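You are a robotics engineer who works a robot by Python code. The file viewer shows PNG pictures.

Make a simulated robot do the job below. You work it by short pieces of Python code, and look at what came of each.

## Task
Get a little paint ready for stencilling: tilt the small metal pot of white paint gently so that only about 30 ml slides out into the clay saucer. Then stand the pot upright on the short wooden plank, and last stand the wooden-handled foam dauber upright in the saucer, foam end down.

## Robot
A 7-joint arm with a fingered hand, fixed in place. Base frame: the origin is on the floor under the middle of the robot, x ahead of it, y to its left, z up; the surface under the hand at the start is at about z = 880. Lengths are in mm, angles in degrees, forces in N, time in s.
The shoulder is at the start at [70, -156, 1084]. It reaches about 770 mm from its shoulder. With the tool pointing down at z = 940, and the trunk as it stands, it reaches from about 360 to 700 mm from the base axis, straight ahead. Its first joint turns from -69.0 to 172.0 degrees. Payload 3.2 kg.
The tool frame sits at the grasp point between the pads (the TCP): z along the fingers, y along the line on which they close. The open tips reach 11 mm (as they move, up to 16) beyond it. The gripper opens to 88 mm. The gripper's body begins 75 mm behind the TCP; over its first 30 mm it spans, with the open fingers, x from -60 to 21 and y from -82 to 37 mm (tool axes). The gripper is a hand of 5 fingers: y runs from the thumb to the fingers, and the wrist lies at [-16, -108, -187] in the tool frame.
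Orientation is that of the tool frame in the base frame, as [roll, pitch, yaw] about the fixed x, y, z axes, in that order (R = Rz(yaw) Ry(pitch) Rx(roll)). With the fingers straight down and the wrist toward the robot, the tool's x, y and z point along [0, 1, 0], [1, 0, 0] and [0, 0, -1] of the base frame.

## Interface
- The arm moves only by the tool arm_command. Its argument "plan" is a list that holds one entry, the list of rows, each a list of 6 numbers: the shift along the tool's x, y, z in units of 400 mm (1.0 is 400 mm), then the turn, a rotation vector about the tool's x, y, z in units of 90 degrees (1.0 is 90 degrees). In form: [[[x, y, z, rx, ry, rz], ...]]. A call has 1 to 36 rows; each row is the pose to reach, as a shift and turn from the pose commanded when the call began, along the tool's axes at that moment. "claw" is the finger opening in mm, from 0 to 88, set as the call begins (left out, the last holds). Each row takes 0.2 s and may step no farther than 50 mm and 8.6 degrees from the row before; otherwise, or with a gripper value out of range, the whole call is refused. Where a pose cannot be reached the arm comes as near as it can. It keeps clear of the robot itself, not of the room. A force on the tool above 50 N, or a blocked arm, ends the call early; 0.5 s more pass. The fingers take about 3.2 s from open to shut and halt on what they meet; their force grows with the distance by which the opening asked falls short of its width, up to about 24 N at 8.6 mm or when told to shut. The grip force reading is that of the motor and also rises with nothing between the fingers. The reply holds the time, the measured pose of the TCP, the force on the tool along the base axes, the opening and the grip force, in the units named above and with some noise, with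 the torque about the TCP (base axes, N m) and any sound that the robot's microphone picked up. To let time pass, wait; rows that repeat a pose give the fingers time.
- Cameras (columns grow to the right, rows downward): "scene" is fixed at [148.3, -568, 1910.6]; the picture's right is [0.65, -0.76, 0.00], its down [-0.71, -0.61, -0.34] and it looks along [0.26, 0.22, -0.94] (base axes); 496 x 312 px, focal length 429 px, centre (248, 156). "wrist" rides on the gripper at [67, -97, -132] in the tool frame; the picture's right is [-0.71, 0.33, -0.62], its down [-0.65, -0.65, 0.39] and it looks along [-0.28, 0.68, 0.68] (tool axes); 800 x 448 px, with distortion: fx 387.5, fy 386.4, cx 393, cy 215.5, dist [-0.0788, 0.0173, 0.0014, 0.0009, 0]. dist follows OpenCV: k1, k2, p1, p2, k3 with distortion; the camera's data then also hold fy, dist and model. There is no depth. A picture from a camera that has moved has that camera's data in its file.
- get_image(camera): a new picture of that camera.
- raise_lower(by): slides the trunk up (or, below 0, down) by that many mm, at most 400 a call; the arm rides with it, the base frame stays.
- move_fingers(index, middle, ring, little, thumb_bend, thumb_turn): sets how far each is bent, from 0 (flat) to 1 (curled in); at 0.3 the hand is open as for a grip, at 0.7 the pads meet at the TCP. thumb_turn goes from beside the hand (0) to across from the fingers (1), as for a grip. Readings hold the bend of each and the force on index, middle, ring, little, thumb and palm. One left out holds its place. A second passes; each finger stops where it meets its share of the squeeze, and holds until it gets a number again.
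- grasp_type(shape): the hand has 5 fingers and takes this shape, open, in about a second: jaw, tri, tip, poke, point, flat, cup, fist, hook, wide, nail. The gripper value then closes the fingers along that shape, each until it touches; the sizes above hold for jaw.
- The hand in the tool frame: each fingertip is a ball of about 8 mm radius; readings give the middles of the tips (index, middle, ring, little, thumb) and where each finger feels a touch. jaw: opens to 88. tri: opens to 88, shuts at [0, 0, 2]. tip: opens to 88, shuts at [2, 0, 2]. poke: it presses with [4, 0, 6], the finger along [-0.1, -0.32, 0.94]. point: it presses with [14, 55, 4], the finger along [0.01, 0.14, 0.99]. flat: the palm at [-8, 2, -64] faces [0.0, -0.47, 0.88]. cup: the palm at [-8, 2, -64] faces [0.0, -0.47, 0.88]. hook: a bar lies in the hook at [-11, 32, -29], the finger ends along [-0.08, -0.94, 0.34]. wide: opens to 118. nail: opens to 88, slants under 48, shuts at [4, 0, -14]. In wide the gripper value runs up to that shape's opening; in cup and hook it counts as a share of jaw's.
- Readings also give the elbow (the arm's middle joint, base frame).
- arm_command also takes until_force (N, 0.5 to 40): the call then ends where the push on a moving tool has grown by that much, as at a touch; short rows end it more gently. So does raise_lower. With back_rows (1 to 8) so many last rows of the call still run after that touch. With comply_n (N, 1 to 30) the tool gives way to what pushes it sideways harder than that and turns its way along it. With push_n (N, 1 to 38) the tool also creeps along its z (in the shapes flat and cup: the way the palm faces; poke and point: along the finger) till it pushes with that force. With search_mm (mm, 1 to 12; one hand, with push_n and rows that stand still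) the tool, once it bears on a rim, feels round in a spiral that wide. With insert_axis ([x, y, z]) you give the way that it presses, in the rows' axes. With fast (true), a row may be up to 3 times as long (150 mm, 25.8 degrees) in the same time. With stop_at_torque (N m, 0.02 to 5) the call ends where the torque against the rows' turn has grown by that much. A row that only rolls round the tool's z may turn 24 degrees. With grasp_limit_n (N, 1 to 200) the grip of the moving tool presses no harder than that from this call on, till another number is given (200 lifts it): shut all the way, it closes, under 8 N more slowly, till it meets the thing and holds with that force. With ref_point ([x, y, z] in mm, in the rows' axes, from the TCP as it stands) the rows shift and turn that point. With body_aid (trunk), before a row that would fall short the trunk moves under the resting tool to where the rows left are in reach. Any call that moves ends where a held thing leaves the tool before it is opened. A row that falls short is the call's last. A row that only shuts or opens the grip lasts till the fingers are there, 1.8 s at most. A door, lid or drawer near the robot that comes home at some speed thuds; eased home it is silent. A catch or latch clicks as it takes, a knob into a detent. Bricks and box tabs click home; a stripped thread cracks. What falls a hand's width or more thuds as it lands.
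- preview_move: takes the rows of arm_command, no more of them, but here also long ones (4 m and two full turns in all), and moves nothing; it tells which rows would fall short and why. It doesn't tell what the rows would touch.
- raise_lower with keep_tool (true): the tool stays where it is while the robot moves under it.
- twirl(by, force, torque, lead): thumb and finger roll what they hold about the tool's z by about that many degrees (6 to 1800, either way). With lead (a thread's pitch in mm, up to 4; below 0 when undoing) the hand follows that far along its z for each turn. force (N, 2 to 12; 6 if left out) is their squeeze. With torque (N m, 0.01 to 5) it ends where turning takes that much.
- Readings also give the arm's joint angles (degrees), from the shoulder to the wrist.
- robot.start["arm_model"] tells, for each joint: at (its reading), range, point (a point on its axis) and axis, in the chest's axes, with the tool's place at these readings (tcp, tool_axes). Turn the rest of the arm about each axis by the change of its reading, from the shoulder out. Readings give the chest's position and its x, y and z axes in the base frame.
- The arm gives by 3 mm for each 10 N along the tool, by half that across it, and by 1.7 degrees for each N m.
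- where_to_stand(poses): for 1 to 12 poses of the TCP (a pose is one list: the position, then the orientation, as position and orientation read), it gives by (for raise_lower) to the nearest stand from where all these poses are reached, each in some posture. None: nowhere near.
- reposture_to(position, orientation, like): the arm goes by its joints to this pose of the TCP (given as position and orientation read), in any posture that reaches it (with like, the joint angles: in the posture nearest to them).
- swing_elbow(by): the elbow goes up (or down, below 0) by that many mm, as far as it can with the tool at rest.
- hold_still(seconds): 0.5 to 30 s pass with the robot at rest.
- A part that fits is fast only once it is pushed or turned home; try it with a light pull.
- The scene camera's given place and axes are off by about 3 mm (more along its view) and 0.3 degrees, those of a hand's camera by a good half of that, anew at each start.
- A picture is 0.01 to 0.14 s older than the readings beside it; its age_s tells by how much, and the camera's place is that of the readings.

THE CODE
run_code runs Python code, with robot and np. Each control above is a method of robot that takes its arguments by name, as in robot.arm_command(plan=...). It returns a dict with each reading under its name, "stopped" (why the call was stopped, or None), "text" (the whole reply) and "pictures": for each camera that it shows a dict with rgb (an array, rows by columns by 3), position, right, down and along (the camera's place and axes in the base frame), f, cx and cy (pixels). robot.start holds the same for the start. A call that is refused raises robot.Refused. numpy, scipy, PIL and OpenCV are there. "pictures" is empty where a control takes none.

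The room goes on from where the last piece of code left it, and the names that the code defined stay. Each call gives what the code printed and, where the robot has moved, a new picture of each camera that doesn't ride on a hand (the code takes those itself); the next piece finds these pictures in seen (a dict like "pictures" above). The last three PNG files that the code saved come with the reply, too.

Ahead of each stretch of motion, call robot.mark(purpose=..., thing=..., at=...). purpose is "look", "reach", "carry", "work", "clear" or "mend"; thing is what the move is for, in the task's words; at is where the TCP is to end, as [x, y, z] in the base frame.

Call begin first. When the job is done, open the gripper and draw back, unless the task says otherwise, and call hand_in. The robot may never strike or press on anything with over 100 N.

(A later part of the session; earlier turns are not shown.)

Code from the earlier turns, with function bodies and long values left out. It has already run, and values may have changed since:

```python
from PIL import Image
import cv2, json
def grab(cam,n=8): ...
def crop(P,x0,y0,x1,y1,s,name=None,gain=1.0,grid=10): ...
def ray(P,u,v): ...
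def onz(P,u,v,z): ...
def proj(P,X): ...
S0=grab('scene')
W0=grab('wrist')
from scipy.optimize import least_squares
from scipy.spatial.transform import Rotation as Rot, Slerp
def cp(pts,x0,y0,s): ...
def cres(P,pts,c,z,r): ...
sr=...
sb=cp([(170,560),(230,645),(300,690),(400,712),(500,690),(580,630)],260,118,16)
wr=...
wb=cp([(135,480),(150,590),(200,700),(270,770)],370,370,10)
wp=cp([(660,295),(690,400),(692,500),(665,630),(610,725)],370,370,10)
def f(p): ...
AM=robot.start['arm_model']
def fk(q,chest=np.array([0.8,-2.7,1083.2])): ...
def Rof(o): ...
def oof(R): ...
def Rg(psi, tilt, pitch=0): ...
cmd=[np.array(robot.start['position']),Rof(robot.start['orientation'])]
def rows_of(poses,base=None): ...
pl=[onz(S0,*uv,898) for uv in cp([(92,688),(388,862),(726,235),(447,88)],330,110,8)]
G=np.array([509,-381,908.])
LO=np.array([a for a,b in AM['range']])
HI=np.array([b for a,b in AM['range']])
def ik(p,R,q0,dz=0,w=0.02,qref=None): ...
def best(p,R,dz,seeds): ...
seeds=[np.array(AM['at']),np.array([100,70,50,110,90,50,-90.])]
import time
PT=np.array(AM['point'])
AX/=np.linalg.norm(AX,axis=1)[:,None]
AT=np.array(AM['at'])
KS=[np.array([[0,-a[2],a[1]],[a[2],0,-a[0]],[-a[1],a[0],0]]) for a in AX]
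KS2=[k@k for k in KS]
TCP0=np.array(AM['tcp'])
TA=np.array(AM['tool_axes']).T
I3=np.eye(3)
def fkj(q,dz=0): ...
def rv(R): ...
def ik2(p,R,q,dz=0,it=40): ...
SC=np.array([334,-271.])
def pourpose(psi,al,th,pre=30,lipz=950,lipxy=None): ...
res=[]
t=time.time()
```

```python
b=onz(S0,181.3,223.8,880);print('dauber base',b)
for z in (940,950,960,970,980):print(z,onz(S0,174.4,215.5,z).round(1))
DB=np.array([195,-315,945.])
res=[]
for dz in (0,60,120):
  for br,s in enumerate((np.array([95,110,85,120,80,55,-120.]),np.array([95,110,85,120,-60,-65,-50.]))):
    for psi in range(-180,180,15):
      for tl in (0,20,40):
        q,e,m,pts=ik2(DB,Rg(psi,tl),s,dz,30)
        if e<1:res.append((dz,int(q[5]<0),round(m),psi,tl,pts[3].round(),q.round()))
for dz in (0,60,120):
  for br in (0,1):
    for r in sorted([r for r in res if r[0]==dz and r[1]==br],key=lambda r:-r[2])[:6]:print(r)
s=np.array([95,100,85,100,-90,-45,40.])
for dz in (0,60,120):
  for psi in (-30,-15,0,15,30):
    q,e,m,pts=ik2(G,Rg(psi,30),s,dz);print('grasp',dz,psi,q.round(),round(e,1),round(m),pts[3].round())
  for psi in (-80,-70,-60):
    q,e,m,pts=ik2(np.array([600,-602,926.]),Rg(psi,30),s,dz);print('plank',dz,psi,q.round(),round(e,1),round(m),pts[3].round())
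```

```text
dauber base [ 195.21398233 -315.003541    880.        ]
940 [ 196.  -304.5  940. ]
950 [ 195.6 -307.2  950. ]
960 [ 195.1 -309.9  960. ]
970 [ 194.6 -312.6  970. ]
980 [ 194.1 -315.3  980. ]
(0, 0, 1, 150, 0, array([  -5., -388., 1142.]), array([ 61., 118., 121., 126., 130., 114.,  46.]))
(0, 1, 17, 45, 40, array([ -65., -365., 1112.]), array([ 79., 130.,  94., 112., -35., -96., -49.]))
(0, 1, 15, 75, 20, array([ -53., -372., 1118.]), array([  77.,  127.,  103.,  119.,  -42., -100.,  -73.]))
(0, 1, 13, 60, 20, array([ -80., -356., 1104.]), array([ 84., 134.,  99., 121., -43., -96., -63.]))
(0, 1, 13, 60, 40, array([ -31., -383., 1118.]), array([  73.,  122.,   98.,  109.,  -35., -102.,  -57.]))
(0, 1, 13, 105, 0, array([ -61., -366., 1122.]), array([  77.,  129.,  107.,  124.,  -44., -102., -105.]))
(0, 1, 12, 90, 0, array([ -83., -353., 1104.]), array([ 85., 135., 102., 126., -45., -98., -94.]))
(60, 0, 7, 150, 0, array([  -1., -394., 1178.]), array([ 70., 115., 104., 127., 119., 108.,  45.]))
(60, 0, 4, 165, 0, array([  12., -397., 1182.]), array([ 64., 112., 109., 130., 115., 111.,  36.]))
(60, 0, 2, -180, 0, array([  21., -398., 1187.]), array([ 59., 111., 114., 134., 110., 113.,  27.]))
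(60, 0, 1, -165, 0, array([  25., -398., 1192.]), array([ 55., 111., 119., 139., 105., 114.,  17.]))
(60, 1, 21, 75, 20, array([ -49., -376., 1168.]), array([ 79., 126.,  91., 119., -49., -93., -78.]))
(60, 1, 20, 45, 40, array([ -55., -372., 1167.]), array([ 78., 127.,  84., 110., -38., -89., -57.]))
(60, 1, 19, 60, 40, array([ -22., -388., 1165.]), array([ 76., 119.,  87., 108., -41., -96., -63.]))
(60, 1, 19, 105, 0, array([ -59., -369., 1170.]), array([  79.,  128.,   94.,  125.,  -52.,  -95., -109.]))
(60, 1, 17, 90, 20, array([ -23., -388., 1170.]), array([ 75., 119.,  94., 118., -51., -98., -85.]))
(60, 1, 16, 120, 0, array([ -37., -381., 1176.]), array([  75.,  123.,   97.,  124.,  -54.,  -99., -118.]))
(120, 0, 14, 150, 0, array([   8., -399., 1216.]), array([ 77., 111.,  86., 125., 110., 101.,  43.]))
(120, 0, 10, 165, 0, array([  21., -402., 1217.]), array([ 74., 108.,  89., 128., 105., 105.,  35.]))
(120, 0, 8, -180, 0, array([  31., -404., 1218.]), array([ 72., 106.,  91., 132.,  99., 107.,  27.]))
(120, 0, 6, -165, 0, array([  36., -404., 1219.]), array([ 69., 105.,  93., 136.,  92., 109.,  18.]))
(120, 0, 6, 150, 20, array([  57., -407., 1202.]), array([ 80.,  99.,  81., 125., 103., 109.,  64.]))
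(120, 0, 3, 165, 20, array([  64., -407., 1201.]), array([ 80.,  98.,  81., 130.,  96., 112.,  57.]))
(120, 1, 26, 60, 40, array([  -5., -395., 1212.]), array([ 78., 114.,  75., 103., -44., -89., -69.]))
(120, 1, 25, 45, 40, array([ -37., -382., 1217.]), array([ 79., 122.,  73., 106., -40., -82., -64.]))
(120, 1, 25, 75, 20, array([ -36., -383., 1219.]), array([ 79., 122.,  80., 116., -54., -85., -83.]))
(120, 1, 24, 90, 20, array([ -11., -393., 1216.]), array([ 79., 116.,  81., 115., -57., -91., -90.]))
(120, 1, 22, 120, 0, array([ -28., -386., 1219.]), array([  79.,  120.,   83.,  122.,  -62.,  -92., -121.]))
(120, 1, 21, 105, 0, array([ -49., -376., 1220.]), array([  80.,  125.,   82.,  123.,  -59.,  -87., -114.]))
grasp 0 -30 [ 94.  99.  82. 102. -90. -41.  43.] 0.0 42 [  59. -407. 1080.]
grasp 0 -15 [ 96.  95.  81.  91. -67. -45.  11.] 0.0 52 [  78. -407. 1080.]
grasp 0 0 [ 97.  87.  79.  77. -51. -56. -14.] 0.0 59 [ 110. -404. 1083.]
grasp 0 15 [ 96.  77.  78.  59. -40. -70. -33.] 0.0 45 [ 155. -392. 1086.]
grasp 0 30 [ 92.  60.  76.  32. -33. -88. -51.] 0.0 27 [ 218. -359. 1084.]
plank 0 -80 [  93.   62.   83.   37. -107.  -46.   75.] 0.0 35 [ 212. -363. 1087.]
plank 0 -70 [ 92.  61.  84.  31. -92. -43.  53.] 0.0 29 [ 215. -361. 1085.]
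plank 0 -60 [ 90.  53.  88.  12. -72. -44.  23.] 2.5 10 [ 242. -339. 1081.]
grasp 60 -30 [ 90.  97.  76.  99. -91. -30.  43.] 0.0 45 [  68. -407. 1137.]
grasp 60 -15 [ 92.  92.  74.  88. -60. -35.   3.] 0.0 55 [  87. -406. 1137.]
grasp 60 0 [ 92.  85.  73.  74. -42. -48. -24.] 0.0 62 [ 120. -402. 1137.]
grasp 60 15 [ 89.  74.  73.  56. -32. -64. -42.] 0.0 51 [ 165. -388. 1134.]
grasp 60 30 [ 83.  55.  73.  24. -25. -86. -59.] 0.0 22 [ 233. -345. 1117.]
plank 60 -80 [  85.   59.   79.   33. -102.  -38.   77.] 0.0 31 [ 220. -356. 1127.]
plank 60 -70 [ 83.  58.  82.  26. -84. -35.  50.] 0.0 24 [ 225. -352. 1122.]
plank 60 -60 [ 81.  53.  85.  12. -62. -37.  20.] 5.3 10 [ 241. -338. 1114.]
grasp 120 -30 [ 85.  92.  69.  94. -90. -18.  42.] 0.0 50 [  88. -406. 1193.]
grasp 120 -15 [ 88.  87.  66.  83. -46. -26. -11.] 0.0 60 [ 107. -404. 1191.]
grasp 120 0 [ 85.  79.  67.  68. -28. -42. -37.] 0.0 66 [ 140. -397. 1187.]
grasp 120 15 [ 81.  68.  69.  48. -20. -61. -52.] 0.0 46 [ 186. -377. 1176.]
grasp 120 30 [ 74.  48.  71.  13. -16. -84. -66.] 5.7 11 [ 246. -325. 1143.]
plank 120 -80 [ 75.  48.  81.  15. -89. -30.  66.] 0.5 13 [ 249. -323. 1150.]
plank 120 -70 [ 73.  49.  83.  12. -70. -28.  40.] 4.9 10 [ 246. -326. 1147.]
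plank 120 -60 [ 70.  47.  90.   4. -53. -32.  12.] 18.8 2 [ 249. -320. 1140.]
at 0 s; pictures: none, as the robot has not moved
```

```python
PRE=G+np.array([-15,-55,100.]);RP=Rg(0,30)
q1,e,m,pts=ik2(PRE,RP,np.array([97,87,79,77,-51,-56,-14.]),0);print(q1.round(),e,m,pts[3])
for s in np.linspace(0,1,11):
    P,Q,pts,J=fkj(AT+(q1-AT)*s);print(round(s,1),P.round(),(P+Q@[0,70,0]).round(),'cam',(P+Q@[67,-97,-132]).round(),'elb',pts[3].round(),'wr',pts[5].round())
R00=Rof(robot.start['orientation']);p00=np.array(robot.start['position'])
def camat(p,R):
    P=dict(W0)
    for k in('right','down','along'):P[k]=R@R00.T@W0[k]
    P['position']=p+R@R00.T@(W0['position']-p00);return P
def circ(c,z,r,n=60):
    a=np.linspace(0,2*np.pi,n);return np.c_[c[0]+r*np.cos(a),c[1]+r*np.sin(a),np.full(n,z)]
im=W0['rgb'].copy()
for p,col in((PRE,(255,0,0)),(G,(0,255,255))):
    C=camat(p,RP)
    for X in(circ(G,926,40),circ(G,880,40),circ(SC,900,52)):
        cv2.polylines(im,[proj(C,X).clip(-3000,3000).astype(np.int32)],False,col)
C=camat(*pourpose(55,20,35))
cv2.polylines(im,[proj(C,circ(SC,900,52)).astype(np.int32)],False,(255,255,0))
Image.fromarray(im).save('a.png')
```

```text
[107.  83.  86.  60. -56. -76. -14.] 1.1979806019648682e-07 38.71334243545272 [ 125.6462533  -400.47493132 1099.08712647]
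0.0 [ 435. -130. 1178.] [ 505. -130. 1178.] cam [ 338.  -62. 1310.] elb [ 123. -338. 1248.] wr [ 327. -146. 1364.]
0.1 [ 519. -146. 1231.] [ 584. -158. 1255.] cam [ 388.  -87. 1335.] elb [ 136. -347. 1233.] wr [ 350. -175. 1363.]
0.2 [ 577. -176. 1294.] [ 630. -198. 1333.] cam [ 422. -122. 1360.] elb [ 146. -355. 1217.] wr [ 373. -209. 1357.]
0.3 [ 607. -210. 1348.] [ 646. -238. 1399.] cam [ 438. -161. 1372.] elb [ 153. -363. 1200.] wr [ 393. -247. 1345.]
0.4 [ 615. -239. 1381.] [ 643. -268. 1439.] cam [ 443. -201. 1368.] elb [ 157. -370. 1183.] wr [ 411. -287. 1328.]
0.5 [ 612. -259. 1384.] [ 635. -283. 1446.] cam [ 441. -239. 1346.] elb [ 158. -376. 1166.] wr [ 424. -329. 1306.]
0.6 [ 608. -274. 1353.] [ 633. -289. 1417.] cam [ 436. -278. 1311.] elb [ 157. -383. 1149.] wr [ 431. -373. 1280.]
0.7 [ 604. -293. 1289.] [ 637. -297. 1350.] cam [ 430. -319. 1271.] elb [ 152. -388. 1134.] wr [ 431. -417. 1251.]
0.8 [ 591. -325. 1200.] [ 639. -320. 1250.] cam [ 420. -361. 1230.] elb [ 145. -393. 1120.] wr [ 424. -461. 1221.]
0.9 [ 557. -374. 1100.] [ 620. -367. 1130.] cam [ 409. -403. 1192.] elb [ 136. -397. 1109.] wr [ 409. -503. 1190.]
1.0 [ 494. -436. 1008.] [ 564. -436. 1008.] cam [ 397. -444. 1156.] elb [ 126. -400. 1099.] wr [ 386. -543. 1162.]
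at 0 s; pictures: a.png
```

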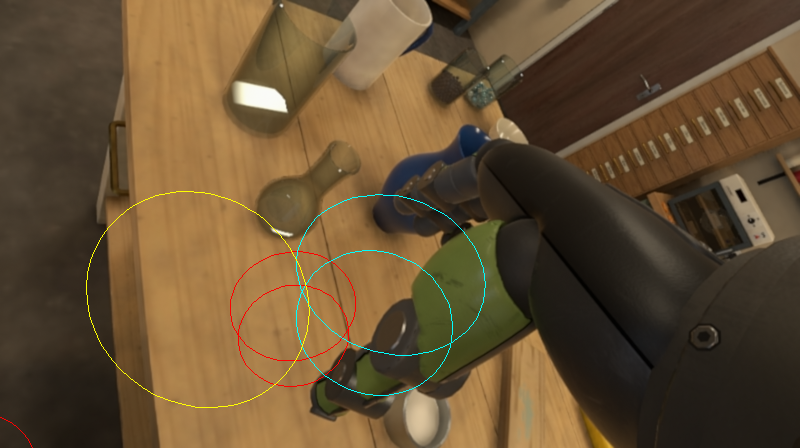

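```python
last={}
def show(r,keys=('clock','position','orientation','contact_force','torque','opening','gripper_force','finger forces','joint angles','elbow','chest position')):
    last.clear();last.update(r);print(r['text'])
robot.mark(purpose='reach',thing='small metal pot of white paint',at=list(map(float,G)))
r=robot.grasp_type(shape='wide');print(r['fingertips'],r['opening'])
try:
    r=robot.reposture_to(position=list(map(float,PRE)),orientation=list(map(float,oof(RP))),like=list(map(float,q1)));show(r)
    cmd=[PRE.copy(),RP.copy()]
    W1=grab('wrist');Image.fromarray(W1['rgb']).save('w.png')
except robot.Refused as e:print('refused',e)
```

```text
[[9.6, 64.1, -9.8], [-9.9, 65.7, -4.5], [-27.1, 63.0, -7.1], [-47.7, 58.4, -28.1], [0.0, -68.4, -4.2]] 116.6
clock: 6.0
position: [494.6, -435.3, 1007.5]
orientation: [179.8, -30.2, 90.1]
contact_force: [0.9, -0.9, -0.4]
torque: [-0.02, 0.01, -0.05]
opening: 117.4
gripper_force: 0.0
shape: wide
bend: [0.19, 0.21, 0.19, 0.09, 0.0, 0.96]
finger forces: [0.0, 0.0, 0.0, 0.0, 0.1, 0.0]
fingertips: [[9.4, 65.4, -11.0], [-9.9, 65.8, -6.6], [-27.6, 65.9, -10.9], [-48.1, 58.6, -29.7], [0.0, -68.4, -4.2]]
joint angles: [117.7, 83.0, 73.9, 60.8, -54.2, -75.4, -13.9]
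elbow: [125.1, -398.2, 1104.2]
trunk travel left (down, up): [-710.0, 130.0]
chest position: [0.6, -3.4, 1082.9]
chest axes: [[1.0, 0.0, -0.0004], [0.0, 1.0, 0.0022], [0.0004, -0.0022, 1.0]]
at 6 s; pictures: scene, w.png
```

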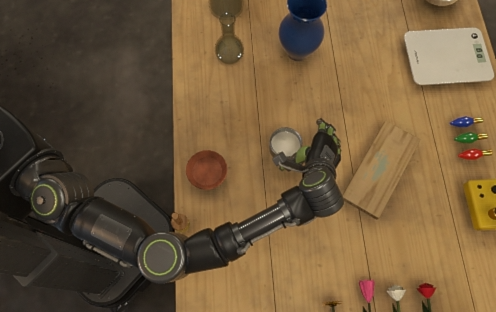

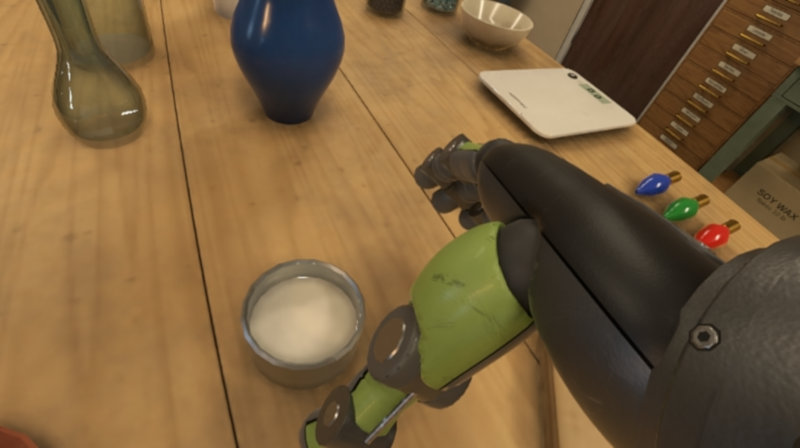

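```python
crop(W1,230,250,380,400,7,'a.png',1.4);print(W1['position'])
```

```text
[ 395.9 -442.6 1155.7]
at 6 s; pictures: a.png
```

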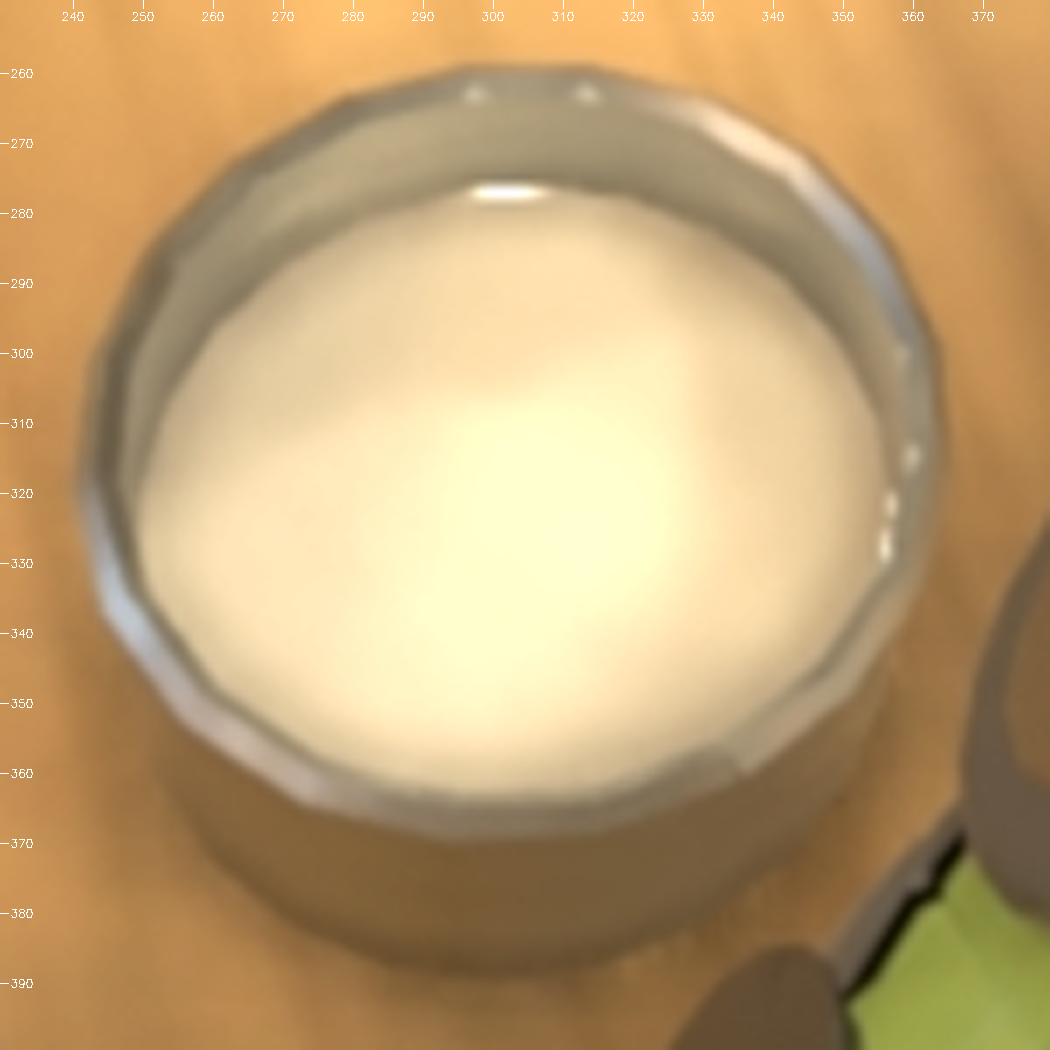

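```python
w1r=cp([(465,66),(590,66),(345,97),(235,160),(150,248),(95,355),(76,480),(100,610),(180,725),(300,803),(445,840),(600,835),(740,782),(850,692),(922,585),(950,460),(938,345),(885,240),(805,155),(700,97)],230,250,7)
w1b=cp([(165,790),(215,862),(290,920),(390,962),(490,977),(590,965),(700,920),(800,845),(860,760)],230,250,7)
w1p=cp([(140,500),(165,410),(220,325),(310,250),(410,202),(510,184),(620,196),(720,240),(810,315),(865,400),(885,470)],230,250,7)
def f(p):
    c=p[:2];s=.4
    return np.r_[s*np.array(cres(S0,sr,c,p[2],p[3])+cres(S0,sb,c,p[4],p[5])),s*np.array(cres(W0,wr,c,p[2],p[3])+cres(W0,wb,c,p[4],p[5])+cres(W0,wp,c,p[6],p[7])),cres(W1,w1r,c,p[2],p[3]),cres(W1,w1b,c,p[4],p[5]),cres(W1,w1p,c,p[6],p[7])]
r=least_squares(f,[500,-390,925,38,880,38,905,36]); print(r.x.round(1),np.std(r.fun))
for zb in (878,880,883,886):
    def f(p):
        c=p[:2];return np.r_[cres(W1,w1r,c,p[2],p[3]),cres(W1,w1b,c,zb,p[4]),cres(W1,w1p,c,p[5],p[6])]
    r=least_squares(f,[500,-390,925,38,38,905,36]); print(zb,r.x.round(1),np.std(r.fun))
def tri(obs):
    A=np.zeros((3,3));b=np.zeros(3)
    for P,u,v in obs:
        d=ray(P,u,v);M=np.eye(3)-np.outer(d,d);A+=M;b+=M@P['position']
    X=np.linalg.solve(A,b);return X,[ (proj(P,X)[0]-[u,v]).round(1) for P,u,v in obs]
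def ortho(P,z,x0,x1,y0,y1,s=2):
    xs=np.arange(x1,x0,-1/s);ys=np.arange(y1,y0,-1/s);X,Y=np.meshgrid(xs,ys,indexing='ij')
    uv=proj(P,np.c_[X.ravel(),Y.ravel(),np.full(X.size,z)]).astype(np.float32).reshape(*X.shape,2)
    return cv2.remap(P['rgb'],uv[...,0],uv[...,1],cv2.INTER_CUBIC)
# table seam: dark line, seen from three places
def seam(P,guess,w=5):
    out=[];g=P['rgb'].astype(float).sum(2)
    (u0,v0),(u1,v1)=guess
    for v in range(v0,v1,6):
        u=int(round(u0+(u1-u0)*(v-v0)/(v1-v0)));row=g[v,u-w:u+w+1];d=np.maximum(0,np.median(row)-row)**2;out.append(((d*np.arange(u-w,u+w+1)).sum()/d.sum(),v))
    return out
sm=[(S0,seam(S0,((256,100),(270,250)))),(W0,seam(W0,((324,235),(349,335)))),(W1,seam(W1,((180,140),(236,440))))]
for z in (876,880,884):
    print(z,[np.round(np.polyval(np.polyfit(*np.array([onz(P,u,v,z)[:2] for u,v in s]).T,1),[480,560]),1) for P,s in sm])
```

```text
[ 509.1 -385.4  920.7   40.7  883.3   39.6  904.7   35.8] 0.9202869657129297
878 [ 511.  -384.7  916.2   41.3   40.4  899.6   36.8] 0.2159967046795293
880 [ 510.2 -385.1  917.9   41.    40.1  901.4   36.5] 0.2144410928345174
883 [ 508.9 -385.7  920.5   40.6   39.6  904.2   36.1] 0.21210767506701547
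886 [ 507.7 -386.4  923.1   40.1   39.2  906.9   35.7] 0.2097742572994966
876 [array([-326.1, -246.9]), array([-336.1, -256.1]), array([-330. , -249.6])]
880 [array([-325.8, -246.5]), array([-332.2, -252.3]), array([-330.4, -250. ])]
884 [array([-325.5, -246.2]), array([-328.4, -248.4]), array([-330.8, -250.4])]
at 6 s; pictures: none, as the robot has not moved
```

```python
def ease(s):return s*s*(3-2*s)
def bez(ps,s):
    ps=[np.array(p,float) for p in ps]
    while len(ps)>1:ps=[a+(b-a)*s for a,b in zip(ps,ps[1:])]
    return ps[0]
def go(poses,quiet=False,**kw):
    global cmd
    r=robot.arm_command(plan=[rows_of(poses)],**kw)
    if r['stopped']:cmd=[np.array(r['position']),Rof(r['orientation'])]
    else:cmd=[poses[-1][0].copy(),poses[-1][1].copy()]
    last.clear();last.update(r)
    if not quiet:print(r['text'])
    print('stopped',r['stopped'],'err',(np.array(r['position'])-poses[-1][0]).round(1),rv(Rof(r['orientation'])@poses[-1][1].T).round(1))
    return r
def prev(poses,base=None):print(robot.preview_move(plan=[rows_of(poses,base)])['text'])
POT=np.array([509.5,-385.]);G=np.array([510,-380.5,907.])
n=10
path=[(bez([PRE,[510,-420,975],[510,-398,937],G],ease((i+1)/n)),RP) for i in range(n)]
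prev(path)
robot.mark(purpose='reach',thing='small metal pot of white paint',at=list(map(float,G)))
r=go(path,claw=104)
W2=grab('wrist');Image.fromarray(W2['rgb']).save('w.png')
```

```text
every row is in reach
fingertips at the last pose, as now bent (base frame): [[575.0, -378.0, 921.0], [576.0, -392.0, 907.0], [576.0, -410.0, 902.0], [569.0, -437.0, 908.0], [442.0, -382.0, 910.0]]
clock: 8.4
position: [511.1, -380.0, 906.5]
orientation: [179.8, -30.2, 90.1]
contact_force: [-0.7, 0.8, -0.5]
torque: [-0.01, 0.02, 0.0]
opening: 103.1
gripper_force: 0.1
shape: wide
bend: [0.25, 0.25, 0.25, 0.17, 0.0, 0.97]
finger forces: [0.0, 0.1, 0.1, 0.0, 0.0, 0.1]
fingertips: [[9.3, 58.2, -5.6], [-9.7, 59.3, -0.7], [-27.2, 59.8, -5.6], [-47.2, 55.6, -24.4], [-0.4, -60.6, -2.3]]
joint angles: [109.1, 86.8, 65.6, 76.4, -49.5, -54.9, -14.6]
elbow: [108.7, -402.6, 1086.3]
joints allow a turn about the tool's z of: [130.0, -40.0]
trunk travel left (down, up): [-709.0, 131.0]
chest position: [0.7, -3.3, 1082.9]
chest axes: [[1.0, 0.0, -0.0005], [0.0, 1.0, 0.0021], [0.0005, -0.0021, 1.0]]
stopped None err [ 1.1  0.5 -0.5] [ 0.2 -0.2 -0. ]
at 8 s; pictures: scene, w.png
```

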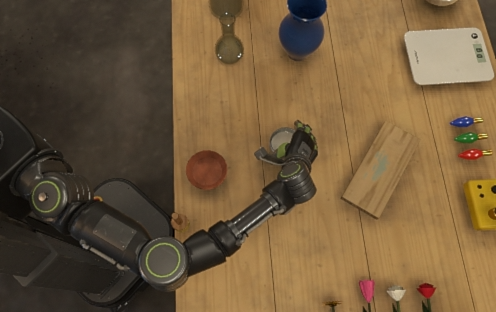

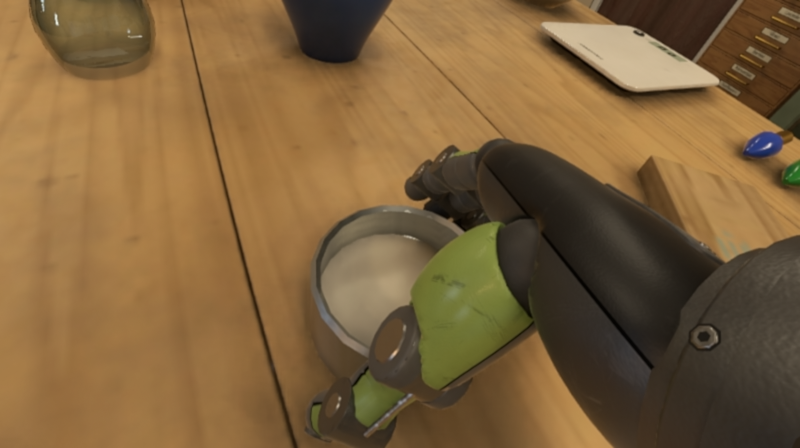

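```python
crop(W2,300,195,480,390,6,'a.png',1.6);print(W2['position'])
```

```text
[ 412.2 -390.  1053.9]
at 8 s; pictures: a.png
```

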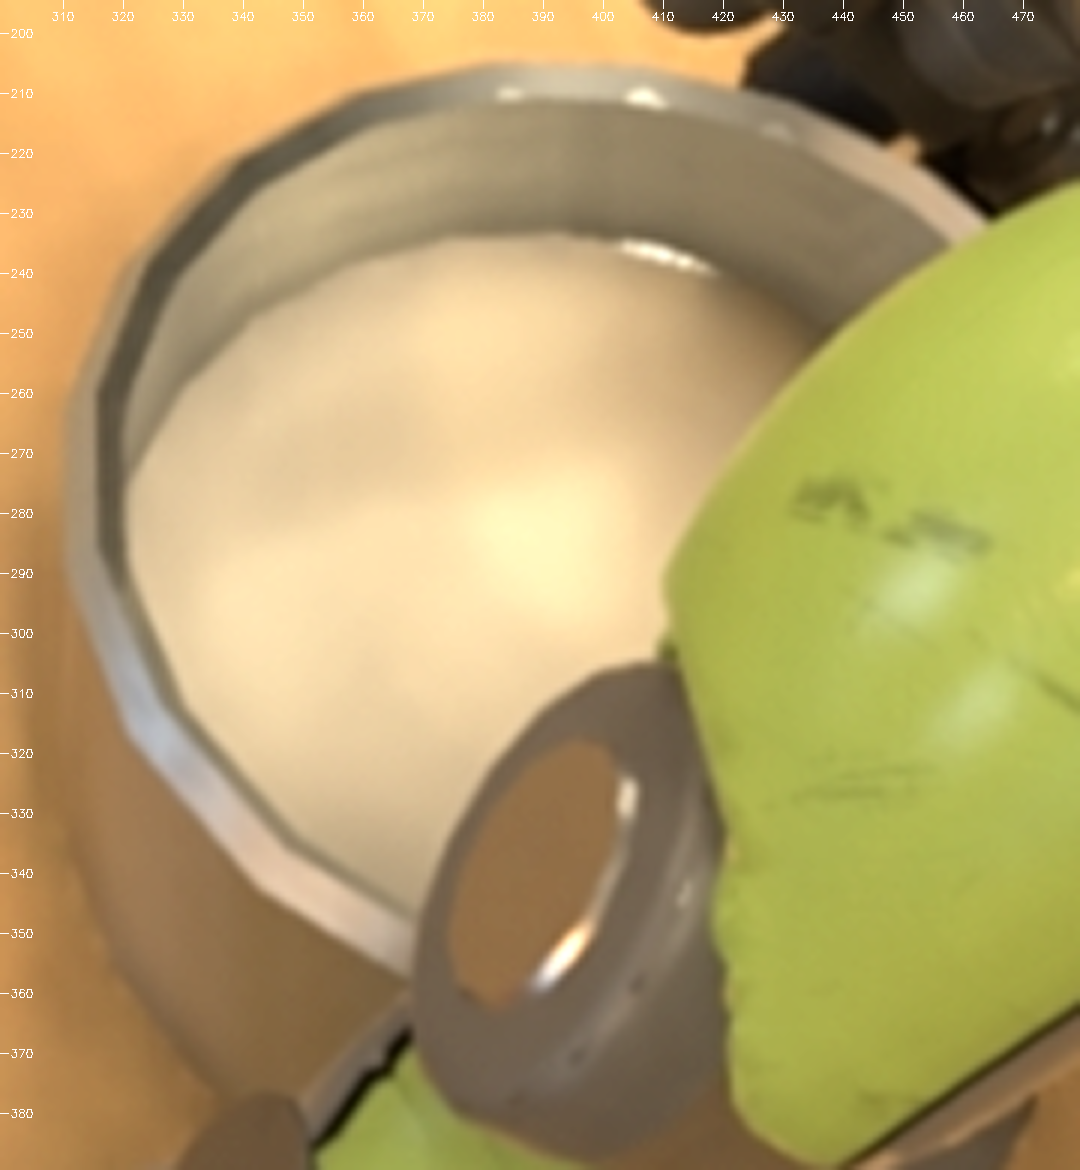

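```python
w2r=cp([(490,62),(640,64),(790,99),(920,160),(360,92),(235,160),(128,265),(66,410),(68,575),(128,740),(255,888)],300,195,6)
w2i=cp([(505,101),(640,104),(780,140),(900,198),(378,128),(265,188),(170,285),(122,410),(125,555),(185,705),(300,835)],300,195,6)
w2b=cp([(80,870),(115,965),(165,1035),(225,1098)],300,195,6)
w2p=cp([(132,470),(185,388),(255,317),(350,263),(450,236),(560,232),(660,243),(750,278),(820,325)],300,195,6)
def f(p):
    c=p[:2];return np.r_[cres(W1,w1r,c,p[2],p[3]),cres(W2,w2r,c,p[2],p[3]),cres(W1,w1b,c,p[4],p[5]),cres(W2,w2b,c,p[4],p[5]),cres(W1,w1p,c,p[6],p[7]),cres(W2,w2p,c,p[6],p[7]),cres(W2,w2i,c,p[2],p[8])]
r=least_squares(f,[500,-390,925,38,880,38,905,36,37]); print(r.x.round(1),np.std(r.fun));potfit=r.x
print(tri([(S0,*cp([(447,88)],330,110,8)[0]),(W2,652,156)]))
print(onz(W2,637,172,881),onz(W2,652,156,899),onz(W2,652,156,903))
```

```text
[ 506.8 -387.4  924.3   39.5  888.    38.6  906.9   35.8   34.8] 0.7579156884396316
(array([ 728.9324449 , -537.07038027,  903.07232967]), [array([0.3, 1.2]), array([-2.2, -3. ])])
[ 731.84474709 -540.45112745  881.        ] [ 733.61247674 -542.47680544  899.        ] [ 725.31260646 -538.53937987  903.        ]
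at 8 s; pictures: none, as the robot has not moved
```

```python
for zr in (918,921,924):
    def f(p):
        c=p[:2];return np.r_[cres(W2,w2r,c,zr,p[2]),cres(W2,w2i,c,zr,p[3]),cres(W2,w2p,c,p[4],p[5])]
    r=least_squares(f,[500,-390,40,37,905,36]); print(zr,r.x.round(1),np.std(r.fun))
r=go([(G,RP)],claw=64,grasp_limit_n=15)
W3=grab('wrist');Image.fromarray(W3['rgb']).save('w.png')
```

```text
918 [ 510.9 -388.6   41.5   37.3  899.8   37.8] 0.3352969567326803
921 [ 508.7 -388.7   40.6   36.5  903.2   36.9] 0.3278952579085306
924 [ 506.6 -388.7   39.7   35.6  906.6   36.1] 0.3204935590843797
clock: 10.1
position: [509.8, -381.6, 907.3]
orientation: [179.8, -30.2, 90.1]
contact_force: [-0.3, -0.8, 0.5]
mean force: [-0.16, 0.06, 0.3]
torque: [-0.01, 0.02, 0.01]
opening: 75.4
gripper_force: 14.8
shape: wide
bend: [0.38, 0.41, 0.43, 0.45, 0.32, 0.98]
finger forces: [11.7, 2.9, 1.5, 0.0, 16.8, 0.0]
fingertips: [[9.2, 42.8, 1.2], [-10.0, 38.5, 4.5], [-28.3, 38.5, -0.3], [-44.6, 36.0, -14.8], [-0.5, -49.1, 3.2]]
touch: [[8.0, 32.9, -10.5], [-10.0, 34.0, 2.5], [-25.5, 33.0, 1.6], -, [-0.5, -42.7, -15.0]]
joint angles: [109.1, 86.9, 65.7, 76.4, -49.6, -54.9, -14.5]
elbow: [108.7, -402.6, 1086.3]
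joints allow a turn about the tool's z of: [130.0, -40.0]
trunk travel left (down, up): [-709.0, 131.0]
chest position: [0.3, -3.2, 1082.9]
chest axes: [[1.0, -0.0001, -0.0001], [0.0001, 1.0, 0.0021], [0.0001, -0.0021, 1.0]]
stopped None err [-0.2 -1.1  0.3] [ 0.2 -0.2 -0. ]
at 10 s; pictures: scene, w.png
```

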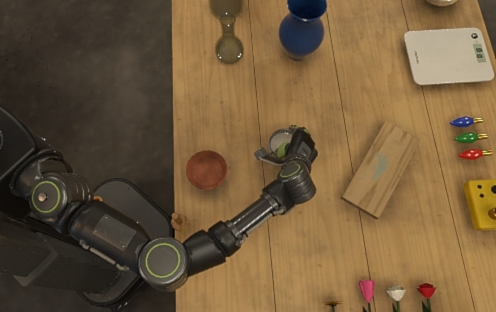

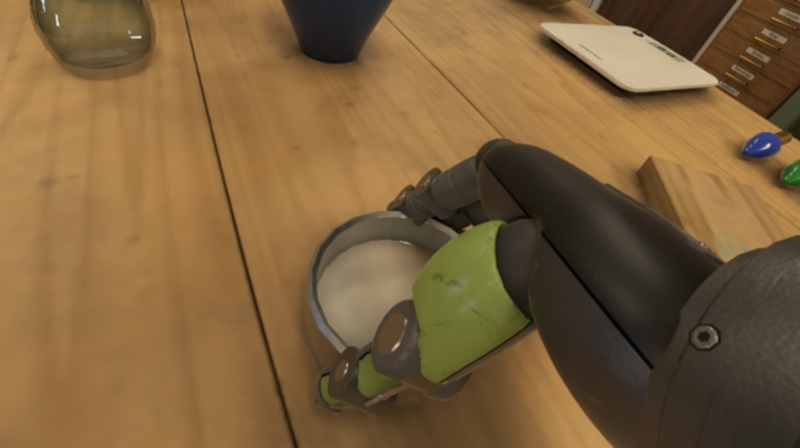

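```python
for psi,al in((50,15),(55,15),(60,10),(50,25)):
    seq=[(G+[0,0,45],RP),pourpose(psi,al,0,lipz=962)]+[pourpose(psi,al,t,lipz=945) for t in(15,30,45,55,30,0)]+[(np.array([480,-440,965.]),Rg(0,30)),(np.array([595,-603,950.]),Rg(-72,30)),(np.array([595,-603,924.]),Rg(-72,30))]
    prev(seq)
    q=np.array(last['joint angles'])
    for p,R in seq[1:6]:
        q,e,m,pts=ik2(p,R,q);print(psi,al,q.round(),round(m),pts[3].round(),pts[5].round(),(p+R@[67,-97,-132]).round())
robot.mark(purpose='carry',thing='small metal pot of white paint',at=list(map(float,pourpose(55,15,0,lipz=962)[0])))
n=5
r=go([(bez([G,G+[0,0,25],G+[-8,6,45]],ease((i+1)/n)),RP) for i in range(n)])
W4=grab('wrist');crop(W4,295,195,475,390,6,'a.png',1.6)
```

```text
every row is in reach
fingertips at the last pose, as now bent (base frame): [[616.0, -640.0, 928.0], [601.0, -642.0, 916.0], [584.0, -647.0, 910.0], [562.0, -652.0, 915.0], [580.0, -556.0, 921.0]]
50 15 [111.  92.  72.  90. -45. -89. -41.] 26 [  91. -406. 1083.] [ 392. -444. 1098.] [ 323. -372. 1092.]
50 15 [110. 100.  76. 102. -52. -80. -46.] 35 [  56. -406. 1072.] [ 357. -427. 1106.] [ 292. -357. 1076.]
50 15 [109. 109.  82. 113. -58. -72. -50.] 31 [  19. -401. 1062.] [ 317. -408. 1120.] [ 262. -343. 1069.]
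50 15 [108. 119.  85. 124. -62. -63. -56.] 20 [ -21. -388. 1052.] [ 275. -389. 1123.] [ 234. -330. 1053.]
50 15 [106. 126.  86. 131. -64. -56. -62.] 13 [ -49. -374. 1047.] [ 247. -376. 1118.] [ 218. -323. 1038.]
every row is in reach
fingertips at the last pose, as now bent (base frame): [[616.0, -640.0, 928.0], [601.0, -642.0, 916.0], [584.0, -647.0, 910.0], [562.0, -652.0, 915.0], [580.0, -556.0, 921.0]]
55 15 [112.  88.  70.  87. -43. -91. -45.] 24 [ 105. -405. 1088.] [ 407. -438. 1098.] [ 332. -372. 1092.]
55 15 [111.  97.  75.  99. -51. -82. -50.] 33 [  69. -407. 1075.] [ 370. -425. 1106.] [ 300. -360. 1076.]
55 15 [110. 107.  80. 110. -56. -74. -54.] 34 [  30. -403. 1064.] [ 329. -409. 1120.] [ 268. -349. 1069.]
55 15 [109. 117.  84. 122. -60. -65. -61.] 22 [ -11. -392. 1053.] [ 285. -393. 1123.] [ 239. -338. 1053.]
55 15 [107. 124.  85. 128. -60. -58. -68.] 16 [ -39. -379. 1048.] [ 256. -383. 1118.] [ 223. -332. 1038.]
every row is in reach
fingertips at the last pose, as now bent (base frame): [[616.0, -640.0, 928.0], [601.0, -642.0, 916.0], [584.0, -647.0, 910.0], [562.0, -652.0, 915.0], [580.0, -556.0, 921.0]]
60 10 [112.  85.  68.  85. -42. -94. -49.] 21 [ 118. -402. 1092.] [ 420. -435. 1098.] [ 339. -376. 1092.]
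60 10 [112.  94.  73.  97. -50. -85. -53.] 30 [  81. -407. 1080.] [ 383. -422. 1109.] [ 307. -364. 1078.]
60 10 [112. 104.  79. 109. -57. -78. -56.] 35 [  42. -405. 1067.] [ 340. -406. 1126.] [ 274. -352. 1073.]
60 10 [110. 114.  84. 120. -61. -69. -62.] 24 [   1. -396. 1055.] [ 295. -390. 1131.] [ 245. -342. 1059.]
60 10 [108. 121.  86. 128. -63. -62. -68.] 16 [ -29. -384. 1049.] [ 265. -379. 1127.] [ 227. -335. 1045.]
every row is in reach
fingertips at the last pose, as now bent (base frame): [[616.0, -640.0, 928.0], [601.0, -642.0, 916.0], [584.0, -647.0, 910.0], [562.0, -652.0, 915.0], [580.0, -556.0, 921.0]]
50 25 [111.  91.  71.  91. -44. -87. -40.] 28 [  93. -406. 1083.] [ 395. -435. 1098.] [ 326. -363. 1092.]
50 25 [110. 100.  75. 102. -50. -78. -47.] 37 [  57. -406. 1071.] [ 358. -426. 1100.] [ 293. -355. 1072.]
50 25 [109. 110.  80. 112. -53. -70. -54.] 32 [  18. -401. 1061.] [ 318. -415. 1108.] [ 263. -346. 1061.]
50 25 [108. 119.  82. 121. -54. -61. -64.] 23 [ -22. -387. 1050.] [ 277. -404. 1106.] [ 236. -339. 1041.]
50 25 [106. 126.  83. 127. -51. -54. -74.] 17 [ -49. -374. 1047.] [ 250. -397. 1098.] [ 221. -335. 1025.]
clock: 11.6
position: [502.3, -374.6, 951.1]
orientation: [179.8, -30.2, 90.1]
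contact_force: [-0.5, -0.9, -3.1]
torque: [0.01, 0.0, -0.02]
opening: 75.6
gripper_force: 15.0
shape: wide
bend: [0.38, 0.41, 0.43, 0.45, 0.32, 0.98]
finger forces: [11.6, 2.8, 1.7, 0.0, 16.1, 0.0]
fingertips: [[9.2, 42.8, 1.2], [-10.0, 38.5, 4.5], [-27.8, 37.7, 0.1], [-44.6, 36.0, -14.8], [0.9, -49.1, 3.4]]
touch: [[8.9, 33.3, -10.4], [-9.8, 34.4, 3.4], [-24.6, 32.4, 1.6], -, [0.6, -41.8, -14.7]]
joint angles: [114.6, 89.5, 69.1, 80.4, -56.2, -60.8, -7.1]
elbow: [98.3, -402.6, 1086.3]
joints allow a turn about the tool's z of: [130.0, -50.0]
trunk travel left (down, up): [-709.0, 131.0]
chest position: [0.9, -3.5, 1082.9]
chest axes: [[1.0, 0.0, -0.0007], [0.0, 1.0, 0.0024], [0.0007, -0.0024, 1.0]]
stopped None err [ 0.3 -0.1 -0.9] [ 0.2 -0.2 -0. ]
at 12 s; pictures: scene, a.png
```

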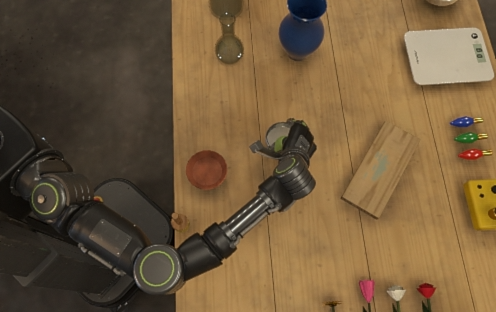

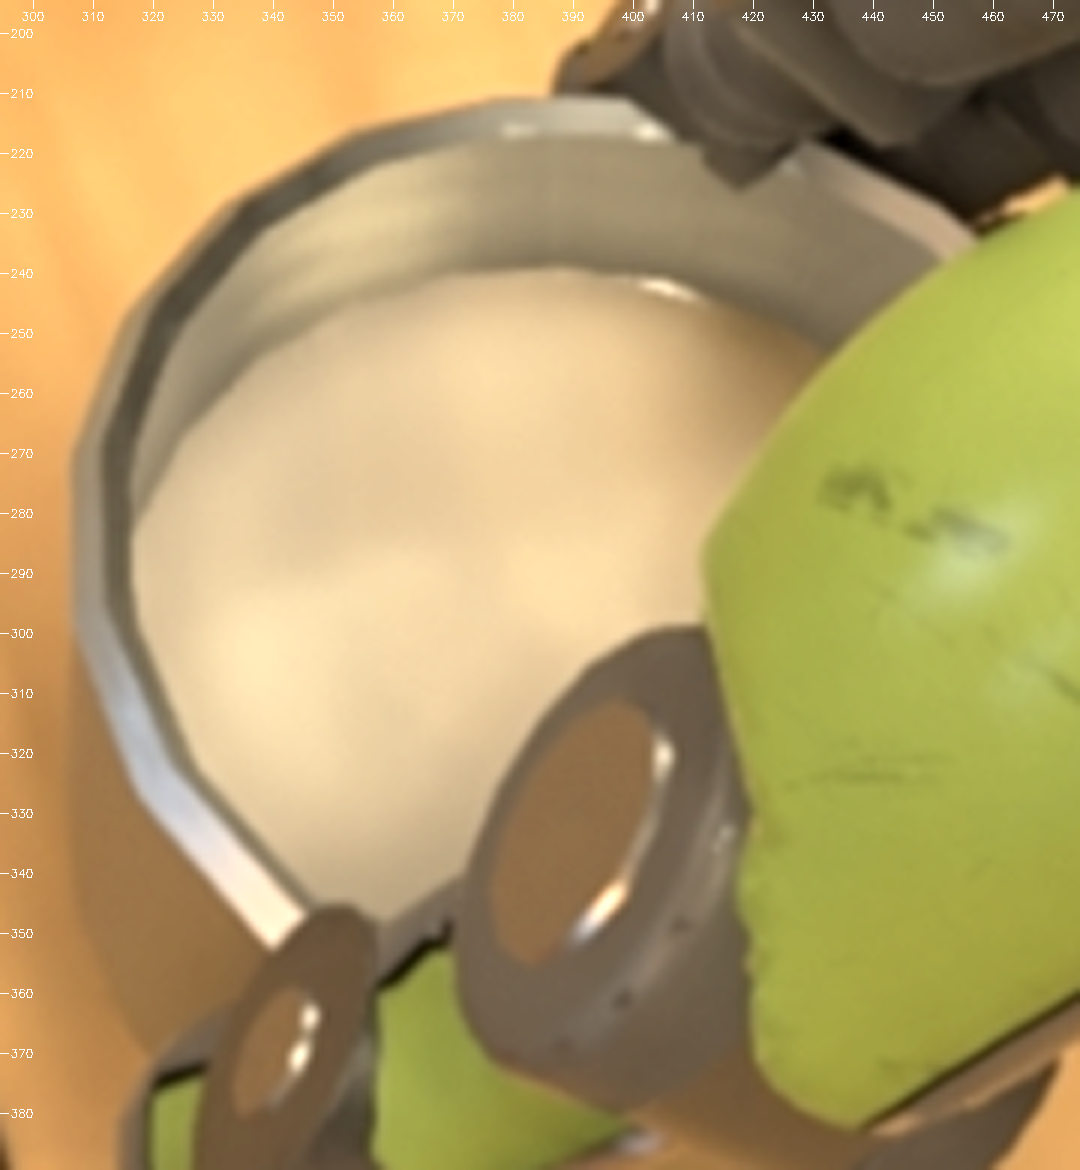

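```python
w4r=cp([(495,96),(620,98),(355,130),(232,200),(125,318),(70,465),(74,630),(135,795),(265,940),(815,145),(940,205)],295,195,6)
w4i=cp([(510,140),(640,142),(378,168),(265,232),(175,335),(133,470),(138,620),(195,765),(300,885),(800,180),(920,245)],295,195,6)
w4b=cp([(78,900),(100,975),(145,1045)],295,195,6)
w4p=cp([(140,520),(185,432),(260,356),(350,302),(450,274),(560,266),(660,277),(750,308),(815,345)],295,195,6)
def ringd(P,pts,c,n,r):
    n=n/np.linalg.norm(n);a=np.cross(n,[1,0,0]);a/=np.linalg.norm(a);b=np.cross(n,a);t=np.linspace(0,2*np.pi,3600)
    X=c+r*(np.outer(np.cos(t),a)+np.outer(np.sin(t),b))-P['position'];o=[]
    for u,v in pts:
        d=ray(P,u,v);hit=P['position']+d*((c-P['position'])@n)/(d@n)
        o.append(np.linalg.norm(np.cross(X,d),axis=1).min()*np.sign(np.linalg.norm(hit-c)-r))
    return np.array(o)
def wallhit(P,u,v,c,n,r):
    d=ray(P,u,v);o=P['position']-c;dp=d-(d@n)*n;op=o-(o@n)*n
    A=dp@dp;B=dp@op;C=op@op-r*r;return P['position']+d*(-B+np.sqrt(max(0,B*B-A*C)))/A
RC=38.8;UP=np.array([0,0,1.])
def fitring(P,ro,ri,c0,n0=UP,free=False):
    def f(p):
        n=n0+np.r_[p[4:6],0]
        return np.r_[ringd(P,ro,p[:3],n,RC)-p[3],ringd(P,ri,p[:3],n,RC)+p[3],(1 if free else 1000)*p[4:6]]
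    r=least_squares(f,np.r_[c0,1.8,0,0],diff_step=None,x_scale=[1,1,1,1,.02,.02]);return r.x,np.std(r.fun)
for P,ro,ri,pp,c0 in((W2,w2r,w2i,w2p,[509,-388,920]),(W4,w4r,w4i,w4p,[498,-380,964])):
    for free in(True,False):
        x,s=fitring(P,ro,ri,np.array(c0,float),free=free);print(x.round(2),s.round(2))
    for rin in(36.5,37,37.5):print(rin,np.round([wallhit(P,u,v,x[:3],UP,rin)[2]-x[2] for u,v in pp],1))
pm=np.array(last['position']);Rm=Rof(last['orientation'])
CT=Rm.T@(x[:3]-pm);NT=Rm.T@UP;print(CT,NT,x[:3]-pm)
```

```text
[ 508.06 -389.21  922.29    1.73    0.02    0.01] 0.17
[ 509.14 -388.83  920.38    1.75    0.      0.  ] 0.19
36.5 [-12.5 -16.2 -16.2 -16.4 -16.6 -16.9 -16.5 -17.2 -18.4]
37 [-16.1 -17.7 -17.3 -17.2 -17.3 -17.5 -17.  -17.7 -19. ]
37.5 [-19.  -19.2 -18.3 -17.9 -17.9 -18.1 -17.6 -18.3 -19.6]
[ 496.4  -382.35  966.59    1.78    0.03   -0.02] 0.17
[ 499.19 -380.98  962.52    1.84    0.     -0.  ] 0.19
36.5 [-14.9 -15.4 -16.2 -16.3 -16.8 -16.9 -16.7 -17.1 -17.8]
37 [-18.3 -17.1 -17.3 -17.2 -17.5 -17.6 -17.3 -17.7 -18.4]
37.5 [-21.1 -18.7 -18.3 -18.  -18.2 -18.2 -17.9 -18.3 -19. ]
[  0.23484663  -3.07825976 -13.08375251] [ 0.50301995  0.00301688 -0.86426954] [-3.11278414 -6.3784139  11.41673451]
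at 12 s; pictures: none, as the robot has not moved
```

```python
OFF=np.array([-3.1,-6.4,11.5]) # rim centre from TCP, pot upright, psi=0
def Rz(a):return Rot.from_euler('z',a,degrees=True).as_matrix()
AL=8
def lippose(lip,psi,th):
    a=np.radians(psi+90+AL);d=np.array([np.cos(a),np.sin(a),0]);Q=Rot.from_rotvec(np.cross(UP,d)*np.radians(th)).as_matrix()
    return np.array(lip)+Q@(-RC*d-Rz(psi)@OFF),Q@Rg(psi,30)
def vol(th,head=0,D=36.4,r=37):
    x=np.linspace(-r,r,2001);h=np.maximum(0,D+head/np.cos(np.radians(th))-(r-x)*np.tan(np.radians(th)));return np.trapezoid(2*np.sqrt(r*r-x*x)*h,x)/1000
V0=np.pi*37**2*19/1000
print([(t,round(V0-vol(t),1),round(V0-vol(t,2),1)) for t in range(24,48,2)])
PSI=58;a=np.radians(PSI+90+AL);DD=np.array([np.cos(a),np.sin(a),0])
lip0=cmd[0]-lippose([0,0,0],0,0)[0];lip1=np.r_[SC,960]-4*DD
n=18;path=[]
for i in range(n):
    s=(i+1)/n;e=ease(s)
    path.append(lippose(bez([lip0,lip0+[-30,20,12],lip1+[30,-15,12],lip1],e),PSI*e,17*ease(np.clip((s-.5)/.5,0,1))))
prev(path)
robot.mark(purpose='carry',thing='small metal pot of white paint',at=list(map(float,path[-1][0])))
r=go(path)
W5=grab('wrist');Image.fromarray(W5['rgb']).save('w.png');crop(W5,130,170,480,448,4,'a.png',1.4,20)
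```

```text
[(24, np.float64(-4.0), np.float64(-13.4)), (26, np.float64(2.8), np.float64(-6.8)), (28, np.float64(9.6), np.float64(0.0)), (30, np.float64(16.0), np.float64(6.8)), (32, np.float64(21.9), np.float64(13.1)), (34, np.float64(27.3), np.float64(18.9)), (36, np.float64(32.2), np.float64(24.2)), (38, np.float64(36.6), np.float64(29.0)), (40, np.float64(40.6), np.float64(33.5)), (42, np.float64(44.3), np.float64(37.5)), (44, np.float64(47.6), np.float64(41.2)), (46, np.float64(50.7), np.float64(44.6))]
every row is in reach
fingertips at the last pose, as now bent (base frame): [[385.0, -243.0, 961.0], [399.0, -254.0, 954.0], [414.0, -266.0, 954.0], [430.0, -277.0, 965.0], [345.0, -324.0, 954.0]]
clock: 15.6
position: [371.5, -283.6, 960.4]
orientation: [177.4, -13.1, 148.9]
contact_force: [-0.1, 0.0, -1.8]
torque: [0.04, 0.02, 0.01]
opening: 74.3
gripper_force: 15.1
shape: wide
bend: [0.38, 0.41, 0.44, 0.45, 0.33, 0.98]
finger forces: [11.2, 3.6, 2.4, 0.0, 17.2, 0.0]
fingertips: [[9.2, 42.8, 1.2], [-10.0, 38.5, 4.5], [-27.8, 37.7, 0.1], [-45.9, 34.6, -16.1], [-0.1, -48.8, 1.9]]
touch: [[9.5, 33.4, -9.7], [-9.7, 33.5, 3.1], [-25.3, 31.7, 1.5], -, [0.3, -42.4, -14.8]]
joint angles: [119.7, 99.2, 72.2, 103.2, -53.5, -86.4, -46.4]
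elbow: [64.6, -407.0, 1070.0]
joints allow a turn about the tool's z of: [130.0, -110.0]
trunk travel left (down, up): [-709.0, 131.0]
chest position: [0.4, -3.3, 1082.9]
chest axes: [[1.0, 0.0, -0.0002], [0.0, 1.0, 0.0021], [0.0002, -0.0021, 1.0]]
stopped None err [ 0.4 -0.4  1.8] [ 0.1 -0.1 -0. ]
at 16 s; pictures: scene, w.png, a.png
```

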